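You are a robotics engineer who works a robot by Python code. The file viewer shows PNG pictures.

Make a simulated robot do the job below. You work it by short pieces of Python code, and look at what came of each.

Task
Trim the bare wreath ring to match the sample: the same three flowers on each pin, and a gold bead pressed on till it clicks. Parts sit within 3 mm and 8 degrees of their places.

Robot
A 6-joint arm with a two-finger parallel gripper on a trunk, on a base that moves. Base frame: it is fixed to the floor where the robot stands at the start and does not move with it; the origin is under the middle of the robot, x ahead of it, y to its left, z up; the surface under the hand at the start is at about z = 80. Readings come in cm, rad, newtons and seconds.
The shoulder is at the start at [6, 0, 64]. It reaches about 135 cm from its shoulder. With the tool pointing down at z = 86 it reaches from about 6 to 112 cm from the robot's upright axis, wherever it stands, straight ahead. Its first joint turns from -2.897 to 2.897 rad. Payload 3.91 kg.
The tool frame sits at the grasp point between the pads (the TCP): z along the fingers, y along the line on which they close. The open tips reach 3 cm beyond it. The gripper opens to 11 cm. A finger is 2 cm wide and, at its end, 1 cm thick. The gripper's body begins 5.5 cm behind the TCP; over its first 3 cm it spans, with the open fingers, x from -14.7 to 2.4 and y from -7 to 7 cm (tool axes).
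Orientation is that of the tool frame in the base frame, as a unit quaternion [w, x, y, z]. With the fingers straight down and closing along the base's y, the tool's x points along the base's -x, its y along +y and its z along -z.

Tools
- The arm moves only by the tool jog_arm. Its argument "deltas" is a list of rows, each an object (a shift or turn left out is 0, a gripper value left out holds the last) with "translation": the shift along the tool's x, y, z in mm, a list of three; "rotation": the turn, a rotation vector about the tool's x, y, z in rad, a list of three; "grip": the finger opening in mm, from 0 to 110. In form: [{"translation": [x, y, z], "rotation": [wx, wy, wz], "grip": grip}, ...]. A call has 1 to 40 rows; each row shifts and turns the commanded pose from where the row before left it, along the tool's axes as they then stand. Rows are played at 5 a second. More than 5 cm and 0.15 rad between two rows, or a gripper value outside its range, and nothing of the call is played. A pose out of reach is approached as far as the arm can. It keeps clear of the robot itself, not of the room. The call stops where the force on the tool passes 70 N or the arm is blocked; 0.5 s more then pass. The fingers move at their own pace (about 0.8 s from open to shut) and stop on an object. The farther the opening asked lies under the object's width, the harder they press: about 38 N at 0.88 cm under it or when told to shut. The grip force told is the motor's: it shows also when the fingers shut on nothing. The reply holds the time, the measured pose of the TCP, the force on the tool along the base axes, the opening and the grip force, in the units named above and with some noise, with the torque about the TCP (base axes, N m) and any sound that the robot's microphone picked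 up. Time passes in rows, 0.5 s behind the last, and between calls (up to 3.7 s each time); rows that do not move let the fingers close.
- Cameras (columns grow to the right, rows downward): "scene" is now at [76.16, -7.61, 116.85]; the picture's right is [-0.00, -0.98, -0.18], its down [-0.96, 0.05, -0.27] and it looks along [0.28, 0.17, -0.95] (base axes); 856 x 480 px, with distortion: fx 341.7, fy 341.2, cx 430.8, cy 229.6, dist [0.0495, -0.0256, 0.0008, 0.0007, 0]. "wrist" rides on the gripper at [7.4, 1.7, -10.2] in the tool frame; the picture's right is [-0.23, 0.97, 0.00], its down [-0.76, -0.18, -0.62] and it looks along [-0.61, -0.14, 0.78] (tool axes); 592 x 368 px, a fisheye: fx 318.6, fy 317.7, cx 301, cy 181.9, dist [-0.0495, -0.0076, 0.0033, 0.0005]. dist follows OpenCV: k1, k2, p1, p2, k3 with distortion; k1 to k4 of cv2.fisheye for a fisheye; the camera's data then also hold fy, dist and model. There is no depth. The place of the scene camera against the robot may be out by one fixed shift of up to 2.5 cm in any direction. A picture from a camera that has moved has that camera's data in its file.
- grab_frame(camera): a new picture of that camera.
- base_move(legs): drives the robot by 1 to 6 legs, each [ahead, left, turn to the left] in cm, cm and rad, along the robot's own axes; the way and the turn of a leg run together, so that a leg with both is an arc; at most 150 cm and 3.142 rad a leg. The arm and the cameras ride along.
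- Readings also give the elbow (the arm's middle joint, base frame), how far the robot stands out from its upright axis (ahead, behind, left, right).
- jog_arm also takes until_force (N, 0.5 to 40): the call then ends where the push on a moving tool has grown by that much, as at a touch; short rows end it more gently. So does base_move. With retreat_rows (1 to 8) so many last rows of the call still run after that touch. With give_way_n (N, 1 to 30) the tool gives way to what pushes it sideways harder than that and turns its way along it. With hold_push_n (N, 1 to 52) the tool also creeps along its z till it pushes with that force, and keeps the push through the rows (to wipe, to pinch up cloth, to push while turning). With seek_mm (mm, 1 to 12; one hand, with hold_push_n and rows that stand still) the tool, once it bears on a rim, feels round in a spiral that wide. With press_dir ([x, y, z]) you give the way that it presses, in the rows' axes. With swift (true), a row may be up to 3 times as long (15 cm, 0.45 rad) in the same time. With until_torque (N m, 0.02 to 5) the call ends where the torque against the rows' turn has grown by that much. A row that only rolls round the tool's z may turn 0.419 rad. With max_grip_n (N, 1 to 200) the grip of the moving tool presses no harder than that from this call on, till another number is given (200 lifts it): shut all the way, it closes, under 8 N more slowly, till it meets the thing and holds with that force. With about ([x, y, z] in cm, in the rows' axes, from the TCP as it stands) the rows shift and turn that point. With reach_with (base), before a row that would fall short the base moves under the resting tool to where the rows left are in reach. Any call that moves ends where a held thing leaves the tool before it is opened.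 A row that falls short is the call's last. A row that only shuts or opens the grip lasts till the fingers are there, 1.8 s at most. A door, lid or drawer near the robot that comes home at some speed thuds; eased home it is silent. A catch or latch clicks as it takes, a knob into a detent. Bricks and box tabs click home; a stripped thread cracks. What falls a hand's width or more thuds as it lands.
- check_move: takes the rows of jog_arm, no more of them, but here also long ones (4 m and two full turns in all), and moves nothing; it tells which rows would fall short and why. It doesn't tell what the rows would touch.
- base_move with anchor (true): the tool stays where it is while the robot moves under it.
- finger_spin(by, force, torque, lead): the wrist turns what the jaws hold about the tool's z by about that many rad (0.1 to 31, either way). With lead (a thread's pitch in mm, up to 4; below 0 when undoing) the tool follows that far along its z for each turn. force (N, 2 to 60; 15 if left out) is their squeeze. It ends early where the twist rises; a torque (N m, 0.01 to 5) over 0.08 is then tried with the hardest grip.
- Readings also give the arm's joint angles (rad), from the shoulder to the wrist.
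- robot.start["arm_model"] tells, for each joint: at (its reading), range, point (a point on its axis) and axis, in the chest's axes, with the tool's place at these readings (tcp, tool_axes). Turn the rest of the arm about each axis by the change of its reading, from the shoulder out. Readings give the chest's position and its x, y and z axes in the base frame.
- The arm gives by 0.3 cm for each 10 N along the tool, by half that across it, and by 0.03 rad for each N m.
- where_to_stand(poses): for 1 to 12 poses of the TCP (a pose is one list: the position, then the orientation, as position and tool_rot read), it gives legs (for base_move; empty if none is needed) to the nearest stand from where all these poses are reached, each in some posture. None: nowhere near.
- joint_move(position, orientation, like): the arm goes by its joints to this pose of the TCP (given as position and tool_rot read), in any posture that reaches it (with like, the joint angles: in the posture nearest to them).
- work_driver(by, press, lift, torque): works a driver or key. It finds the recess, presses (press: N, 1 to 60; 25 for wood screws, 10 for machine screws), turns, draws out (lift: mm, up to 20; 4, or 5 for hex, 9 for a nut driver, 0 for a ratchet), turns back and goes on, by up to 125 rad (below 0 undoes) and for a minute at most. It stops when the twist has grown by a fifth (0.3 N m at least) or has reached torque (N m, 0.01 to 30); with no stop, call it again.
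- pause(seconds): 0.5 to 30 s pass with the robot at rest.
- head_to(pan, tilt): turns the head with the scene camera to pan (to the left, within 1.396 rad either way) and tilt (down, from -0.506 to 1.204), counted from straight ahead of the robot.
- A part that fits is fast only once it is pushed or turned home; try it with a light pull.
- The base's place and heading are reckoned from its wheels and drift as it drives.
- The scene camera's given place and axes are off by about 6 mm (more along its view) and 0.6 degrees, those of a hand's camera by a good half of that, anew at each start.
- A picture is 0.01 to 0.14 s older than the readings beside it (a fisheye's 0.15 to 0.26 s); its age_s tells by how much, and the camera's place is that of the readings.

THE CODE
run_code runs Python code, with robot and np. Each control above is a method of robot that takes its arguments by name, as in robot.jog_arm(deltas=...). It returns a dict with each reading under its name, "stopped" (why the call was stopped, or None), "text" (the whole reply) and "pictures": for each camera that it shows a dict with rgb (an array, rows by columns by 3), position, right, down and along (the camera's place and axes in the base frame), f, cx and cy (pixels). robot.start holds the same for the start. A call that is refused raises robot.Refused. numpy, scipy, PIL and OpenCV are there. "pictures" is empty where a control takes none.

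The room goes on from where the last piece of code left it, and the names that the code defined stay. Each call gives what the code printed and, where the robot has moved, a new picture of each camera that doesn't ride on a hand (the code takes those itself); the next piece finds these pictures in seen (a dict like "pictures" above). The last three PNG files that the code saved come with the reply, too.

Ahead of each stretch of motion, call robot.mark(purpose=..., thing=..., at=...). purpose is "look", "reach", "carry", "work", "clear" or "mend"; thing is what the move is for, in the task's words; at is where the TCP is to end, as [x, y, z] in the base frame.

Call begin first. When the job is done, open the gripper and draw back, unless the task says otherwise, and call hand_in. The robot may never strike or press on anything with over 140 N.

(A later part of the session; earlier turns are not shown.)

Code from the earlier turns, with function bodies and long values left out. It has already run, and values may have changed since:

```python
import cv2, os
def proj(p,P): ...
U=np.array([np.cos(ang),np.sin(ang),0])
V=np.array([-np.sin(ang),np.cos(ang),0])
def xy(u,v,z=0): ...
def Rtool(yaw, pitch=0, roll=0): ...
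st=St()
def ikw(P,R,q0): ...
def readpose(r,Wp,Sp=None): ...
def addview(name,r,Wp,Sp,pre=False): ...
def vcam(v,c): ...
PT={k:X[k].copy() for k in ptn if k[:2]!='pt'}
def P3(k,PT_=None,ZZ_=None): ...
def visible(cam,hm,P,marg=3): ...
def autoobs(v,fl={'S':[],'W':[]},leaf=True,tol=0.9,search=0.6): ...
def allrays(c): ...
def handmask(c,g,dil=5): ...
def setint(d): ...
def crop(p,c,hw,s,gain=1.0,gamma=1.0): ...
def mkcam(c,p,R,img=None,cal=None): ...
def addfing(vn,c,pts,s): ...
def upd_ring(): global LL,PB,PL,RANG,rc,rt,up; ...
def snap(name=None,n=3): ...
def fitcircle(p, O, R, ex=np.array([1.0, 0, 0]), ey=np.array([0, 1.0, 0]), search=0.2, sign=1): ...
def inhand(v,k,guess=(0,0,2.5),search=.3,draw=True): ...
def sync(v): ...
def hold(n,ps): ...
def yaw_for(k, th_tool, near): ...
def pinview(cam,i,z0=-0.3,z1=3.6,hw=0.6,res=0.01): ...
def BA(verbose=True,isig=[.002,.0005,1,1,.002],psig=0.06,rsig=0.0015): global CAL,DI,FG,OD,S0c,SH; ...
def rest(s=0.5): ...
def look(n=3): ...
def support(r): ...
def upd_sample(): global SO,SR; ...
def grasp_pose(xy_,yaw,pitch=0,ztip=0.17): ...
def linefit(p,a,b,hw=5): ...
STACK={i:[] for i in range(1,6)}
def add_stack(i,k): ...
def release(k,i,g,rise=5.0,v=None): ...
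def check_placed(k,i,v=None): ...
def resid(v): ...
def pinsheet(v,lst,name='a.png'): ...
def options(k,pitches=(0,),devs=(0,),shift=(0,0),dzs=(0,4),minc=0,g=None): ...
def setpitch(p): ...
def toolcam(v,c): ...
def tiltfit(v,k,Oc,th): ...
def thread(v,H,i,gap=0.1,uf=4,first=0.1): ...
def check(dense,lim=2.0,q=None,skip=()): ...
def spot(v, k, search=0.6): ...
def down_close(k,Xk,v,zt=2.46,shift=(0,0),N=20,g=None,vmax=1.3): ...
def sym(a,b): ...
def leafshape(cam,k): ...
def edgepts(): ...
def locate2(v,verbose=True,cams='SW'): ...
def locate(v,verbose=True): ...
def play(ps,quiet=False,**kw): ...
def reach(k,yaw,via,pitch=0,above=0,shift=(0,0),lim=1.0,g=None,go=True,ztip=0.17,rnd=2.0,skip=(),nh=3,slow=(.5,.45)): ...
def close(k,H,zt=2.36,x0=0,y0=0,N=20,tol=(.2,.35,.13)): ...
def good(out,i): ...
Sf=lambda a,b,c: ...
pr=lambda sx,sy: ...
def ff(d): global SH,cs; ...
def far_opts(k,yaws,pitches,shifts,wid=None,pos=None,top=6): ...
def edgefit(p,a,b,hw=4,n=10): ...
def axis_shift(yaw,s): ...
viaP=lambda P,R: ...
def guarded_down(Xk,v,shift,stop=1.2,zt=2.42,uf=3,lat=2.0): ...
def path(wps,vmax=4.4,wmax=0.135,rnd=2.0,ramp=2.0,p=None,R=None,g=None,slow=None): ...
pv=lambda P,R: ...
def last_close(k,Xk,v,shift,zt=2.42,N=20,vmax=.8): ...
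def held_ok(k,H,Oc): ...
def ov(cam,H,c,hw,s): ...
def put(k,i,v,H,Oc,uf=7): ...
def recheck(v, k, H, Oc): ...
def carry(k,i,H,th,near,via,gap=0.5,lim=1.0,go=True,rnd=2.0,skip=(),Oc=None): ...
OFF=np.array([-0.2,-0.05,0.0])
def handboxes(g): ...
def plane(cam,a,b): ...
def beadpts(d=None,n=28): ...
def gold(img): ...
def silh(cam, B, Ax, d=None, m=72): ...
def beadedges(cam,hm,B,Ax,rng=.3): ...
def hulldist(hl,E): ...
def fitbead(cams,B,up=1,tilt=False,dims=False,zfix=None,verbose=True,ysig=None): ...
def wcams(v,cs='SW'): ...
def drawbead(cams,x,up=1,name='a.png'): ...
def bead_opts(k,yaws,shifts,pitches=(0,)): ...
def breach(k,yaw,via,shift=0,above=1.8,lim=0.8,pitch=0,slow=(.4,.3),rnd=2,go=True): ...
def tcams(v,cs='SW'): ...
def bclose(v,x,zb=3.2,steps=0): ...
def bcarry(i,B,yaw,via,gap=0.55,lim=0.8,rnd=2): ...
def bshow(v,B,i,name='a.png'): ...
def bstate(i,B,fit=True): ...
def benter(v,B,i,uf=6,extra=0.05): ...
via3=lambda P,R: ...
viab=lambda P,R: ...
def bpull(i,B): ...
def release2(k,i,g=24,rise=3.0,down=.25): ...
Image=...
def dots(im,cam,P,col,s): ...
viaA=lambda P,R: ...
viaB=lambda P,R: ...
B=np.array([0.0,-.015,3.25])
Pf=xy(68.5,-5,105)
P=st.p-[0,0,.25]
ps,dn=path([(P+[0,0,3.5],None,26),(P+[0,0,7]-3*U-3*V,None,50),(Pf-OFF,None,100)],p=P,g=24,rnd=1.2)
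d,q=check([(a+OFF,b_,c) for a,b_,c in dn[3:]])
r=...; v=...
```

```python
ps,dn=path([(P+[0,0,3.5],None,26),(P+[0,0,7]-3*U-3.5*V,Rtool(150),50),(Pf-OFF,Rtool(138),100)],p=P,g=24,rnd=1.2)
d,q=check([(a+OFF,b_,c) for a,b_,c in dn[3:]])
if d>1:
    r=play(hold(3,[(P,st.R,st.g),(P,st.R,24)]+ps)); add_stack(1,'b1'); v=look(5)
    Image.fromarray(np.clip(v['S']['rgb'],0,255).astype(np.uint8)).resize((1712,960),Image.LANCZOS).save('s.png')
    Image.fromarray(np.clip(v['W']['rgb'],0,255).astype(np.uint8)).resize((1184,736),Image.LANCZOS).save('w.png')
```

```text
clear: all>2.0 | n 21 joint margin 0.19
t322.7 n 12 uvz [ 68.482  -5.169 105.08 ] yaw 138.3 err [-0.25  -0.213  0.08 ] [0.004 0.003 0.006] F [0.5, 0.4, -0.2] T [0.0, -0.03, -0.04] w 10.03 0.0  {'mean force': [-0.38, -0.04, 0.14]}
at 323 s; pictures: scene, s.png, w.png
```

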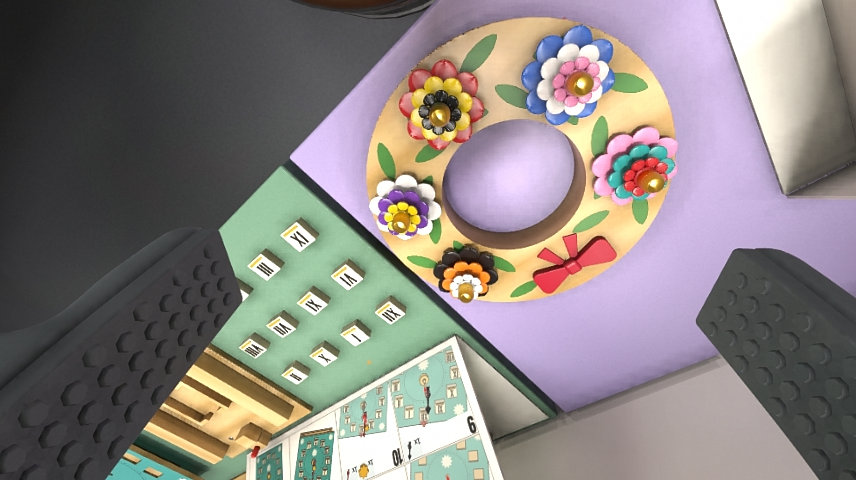

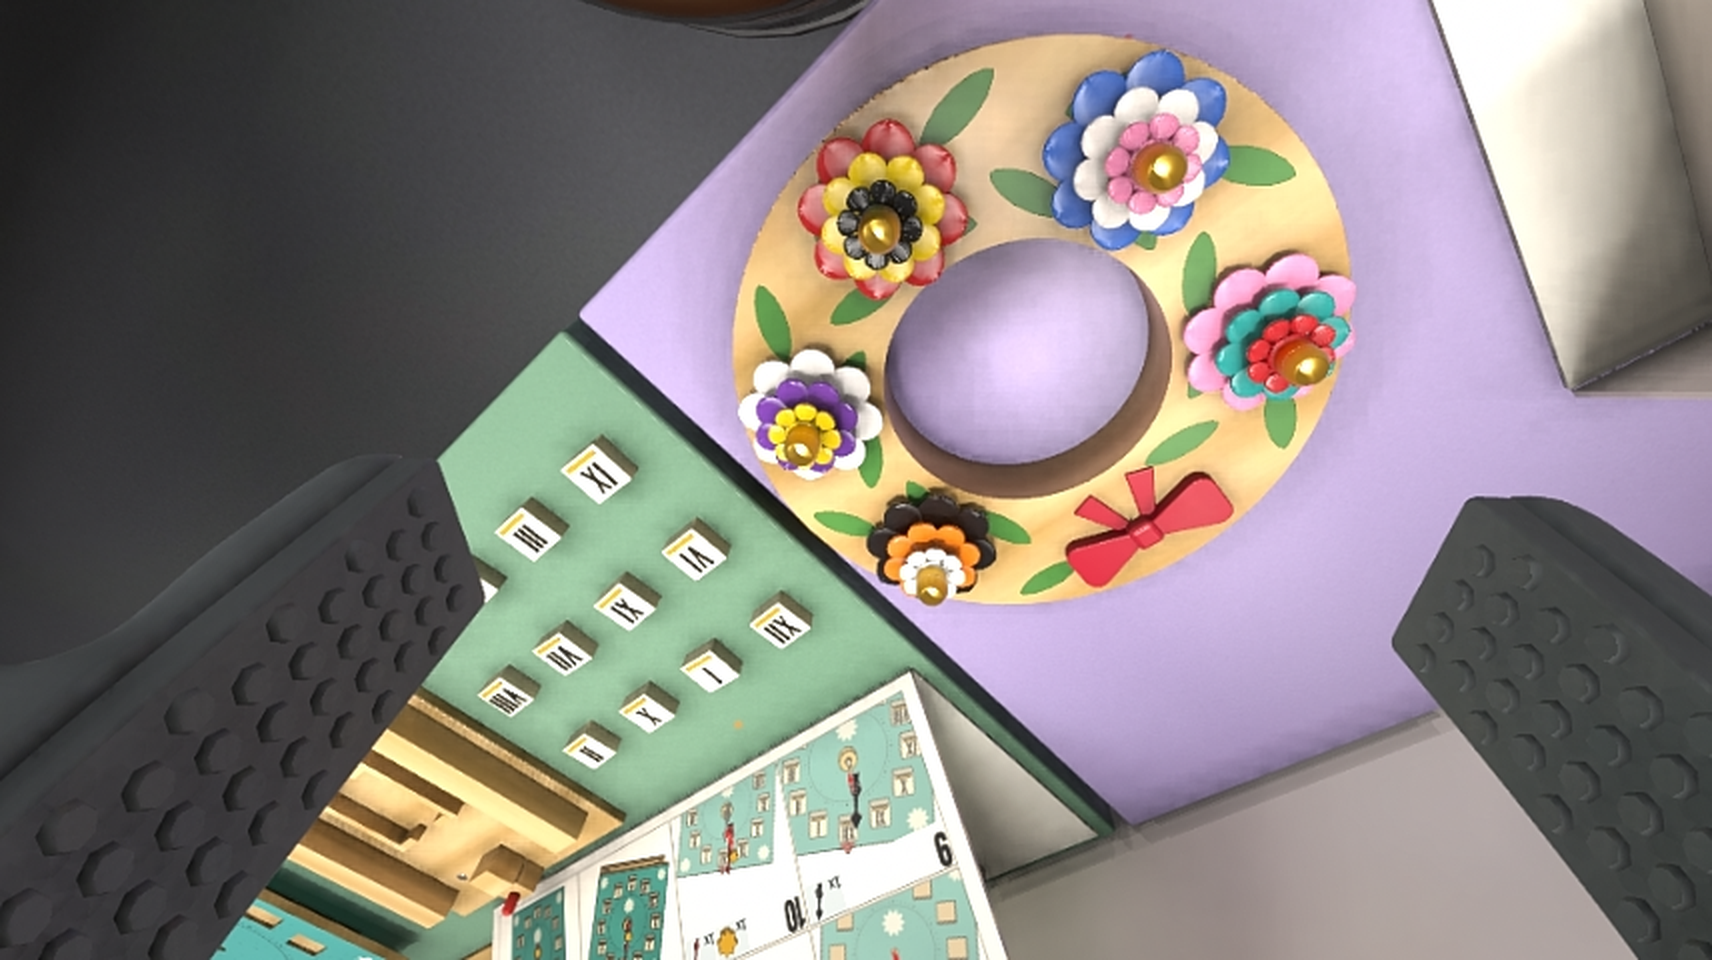

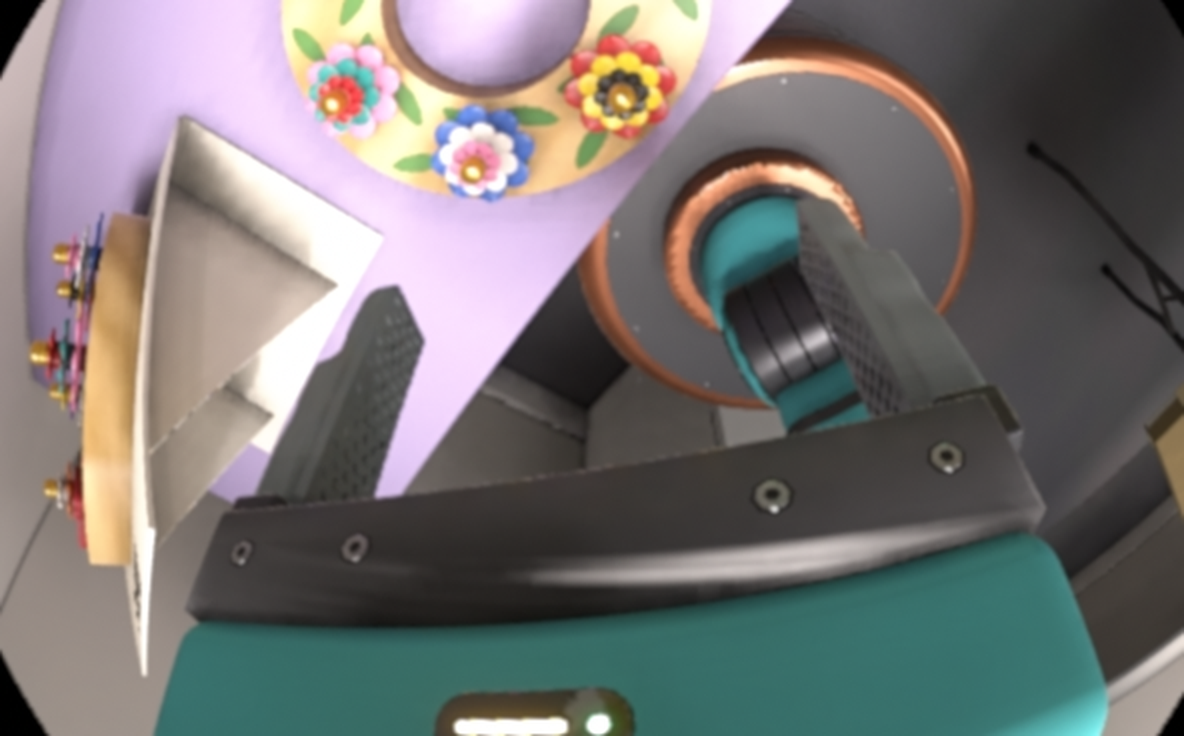

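```python
v=locate(v); print('ring shift',(v['p']-v['p0']).round(2))
for i in range(1,6):
    for k in STACK[i][:3]:
        try: check_placed(k,i,v)
        except Exception as e: print(k,i,'ERR',e)
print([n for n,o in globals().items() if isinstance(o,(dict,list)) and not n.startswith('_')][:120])
```

```text
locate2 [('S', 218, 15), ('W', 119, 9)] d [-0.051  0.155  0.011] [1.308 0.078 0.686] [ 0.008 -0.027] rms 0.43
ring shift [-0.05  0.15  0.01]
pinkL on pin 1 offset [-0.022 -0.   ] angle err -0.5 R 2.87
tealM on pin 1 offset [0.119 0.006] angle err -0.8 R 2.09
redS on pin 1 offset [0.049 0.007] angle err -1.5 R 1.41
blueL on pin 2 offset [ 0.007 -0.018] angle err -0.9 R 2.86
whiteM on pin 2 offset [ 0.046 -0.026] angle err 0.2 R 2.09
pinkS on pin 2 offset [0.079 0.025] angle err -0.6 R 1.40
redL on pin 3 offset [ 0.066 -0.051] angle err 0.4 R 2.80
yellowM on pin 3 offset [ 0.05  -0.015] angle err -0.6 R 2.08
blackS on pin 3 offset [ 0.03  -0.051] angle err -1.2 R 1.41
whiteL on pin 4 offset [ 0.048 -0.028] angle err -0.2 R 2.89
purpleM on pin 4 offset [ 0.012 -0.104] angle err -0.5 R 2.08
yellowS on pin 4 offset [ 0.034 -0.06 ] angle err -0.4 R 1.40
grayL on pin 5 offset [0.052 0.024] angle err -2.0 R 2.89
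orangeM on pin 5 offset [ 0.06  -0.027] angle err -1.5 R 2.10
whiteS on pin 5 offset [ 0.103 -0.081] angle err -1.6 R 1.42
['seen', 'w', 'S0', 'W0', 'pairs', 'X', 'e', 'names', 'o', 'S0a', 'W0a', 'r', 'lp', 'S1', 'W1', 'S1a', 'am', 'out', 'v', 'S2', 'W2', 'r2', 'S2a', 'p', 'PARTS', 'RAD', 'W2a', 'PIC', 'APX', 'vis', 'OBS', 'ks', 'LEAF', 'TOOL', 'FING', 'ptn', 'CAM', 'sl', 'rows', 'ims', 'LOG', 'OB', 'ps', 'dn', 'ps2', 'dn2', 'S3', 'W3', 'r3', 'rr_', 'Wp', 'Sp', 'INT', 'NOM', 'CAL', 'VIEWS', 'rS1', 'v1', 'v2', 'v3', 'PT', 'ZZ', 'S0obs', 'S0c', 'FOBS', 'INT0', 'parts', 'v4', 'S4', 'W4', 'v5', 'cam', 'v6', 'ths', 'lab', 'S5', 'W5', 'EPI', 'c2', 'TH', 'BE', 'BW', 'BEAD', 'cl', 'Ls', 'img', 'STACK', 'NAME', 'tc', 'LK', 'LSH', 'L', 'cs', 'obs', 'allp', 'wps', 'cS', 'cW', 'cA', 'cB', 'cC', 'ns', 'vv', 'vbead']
at 323 s; pictures: none, as the robot has not moved
```

```python
ims=[]
for n in ('S2','W2','S3','W3','S4','W4','S5','W5'):
    a=np.clip(globals()[n]['rgb'],0,255).astype(np.uint8); a=cv2.resize(a,(800,470)); cv2.putText(a,n,(8,24),0,.8,(255,255,0),2); ims.append(a)
Image.fromarray(np.vstack([np.hstack(ims[0:2]),np.hstack(ims[2:4])])).save('c1.png')
Image.fromarray(np.vstack([np.hstack(ims[4:6]),np.hstack(ims[6:8])])).save('c2.png')
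```

```text
at 323 s; pictures: c1.png, c2.png
```

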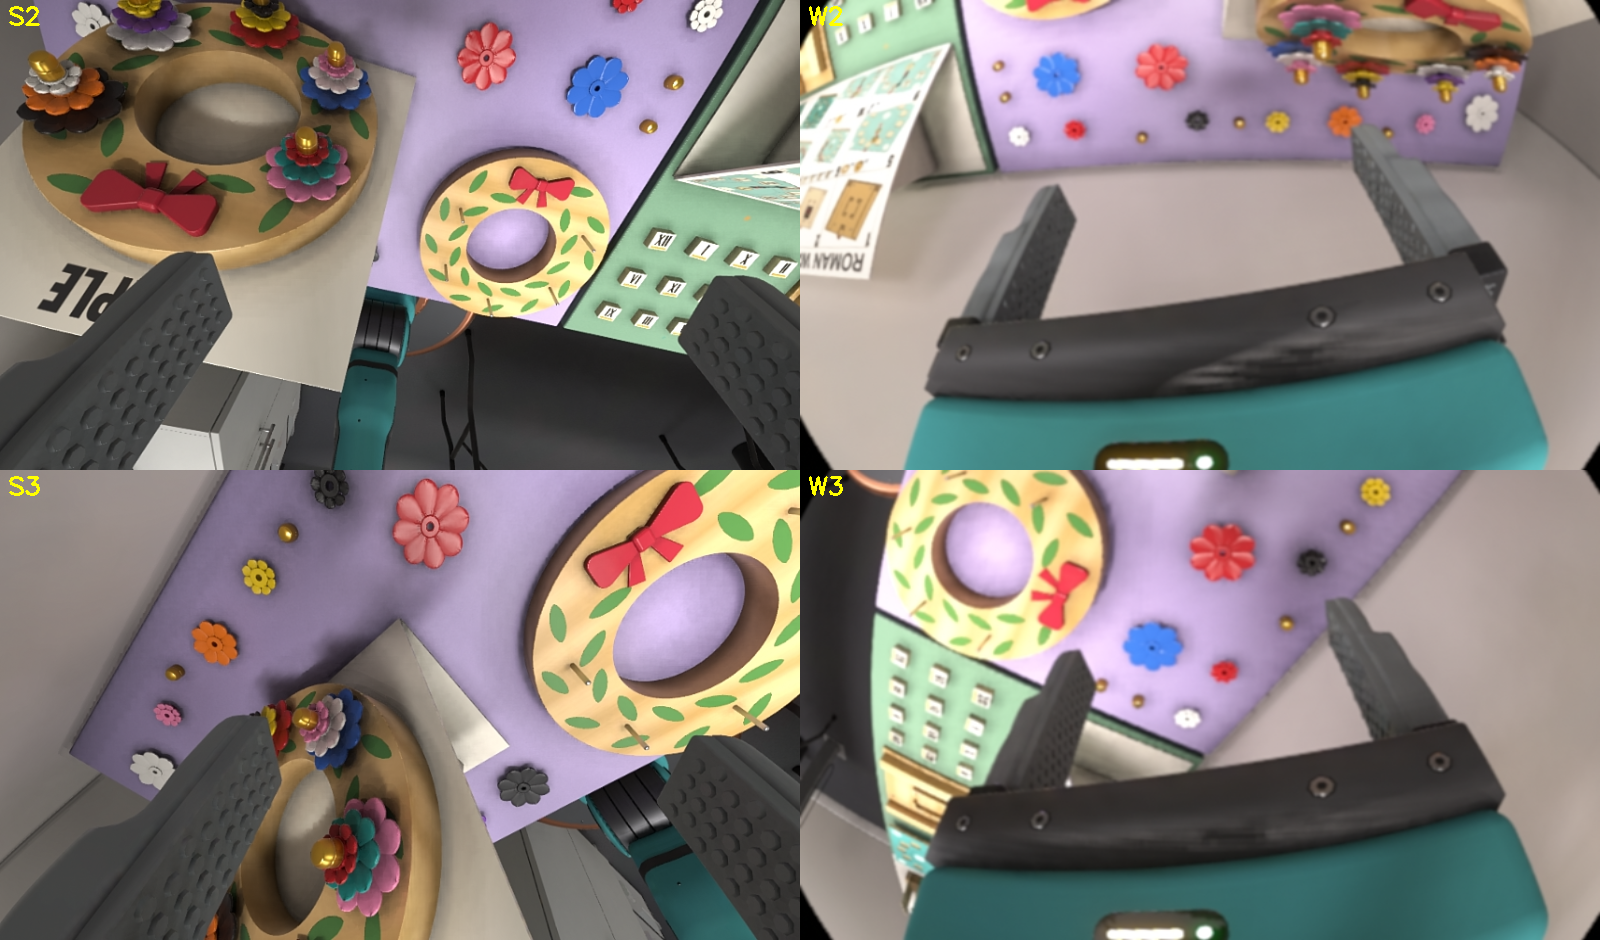

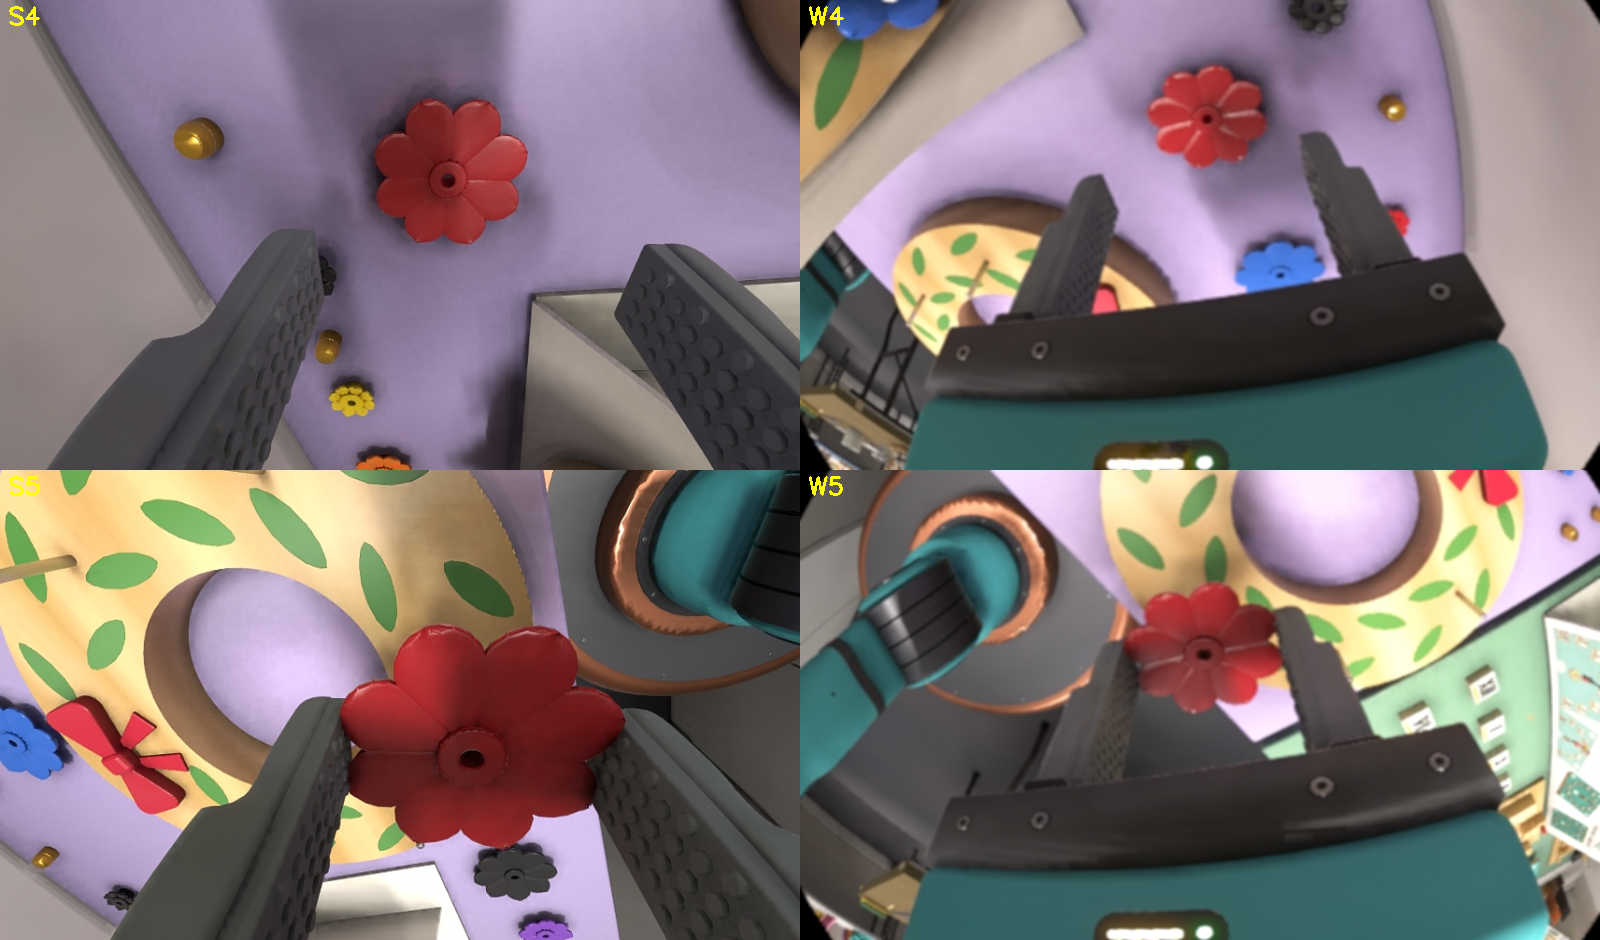

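Request:
hand_in()

```text
Handed in.
```

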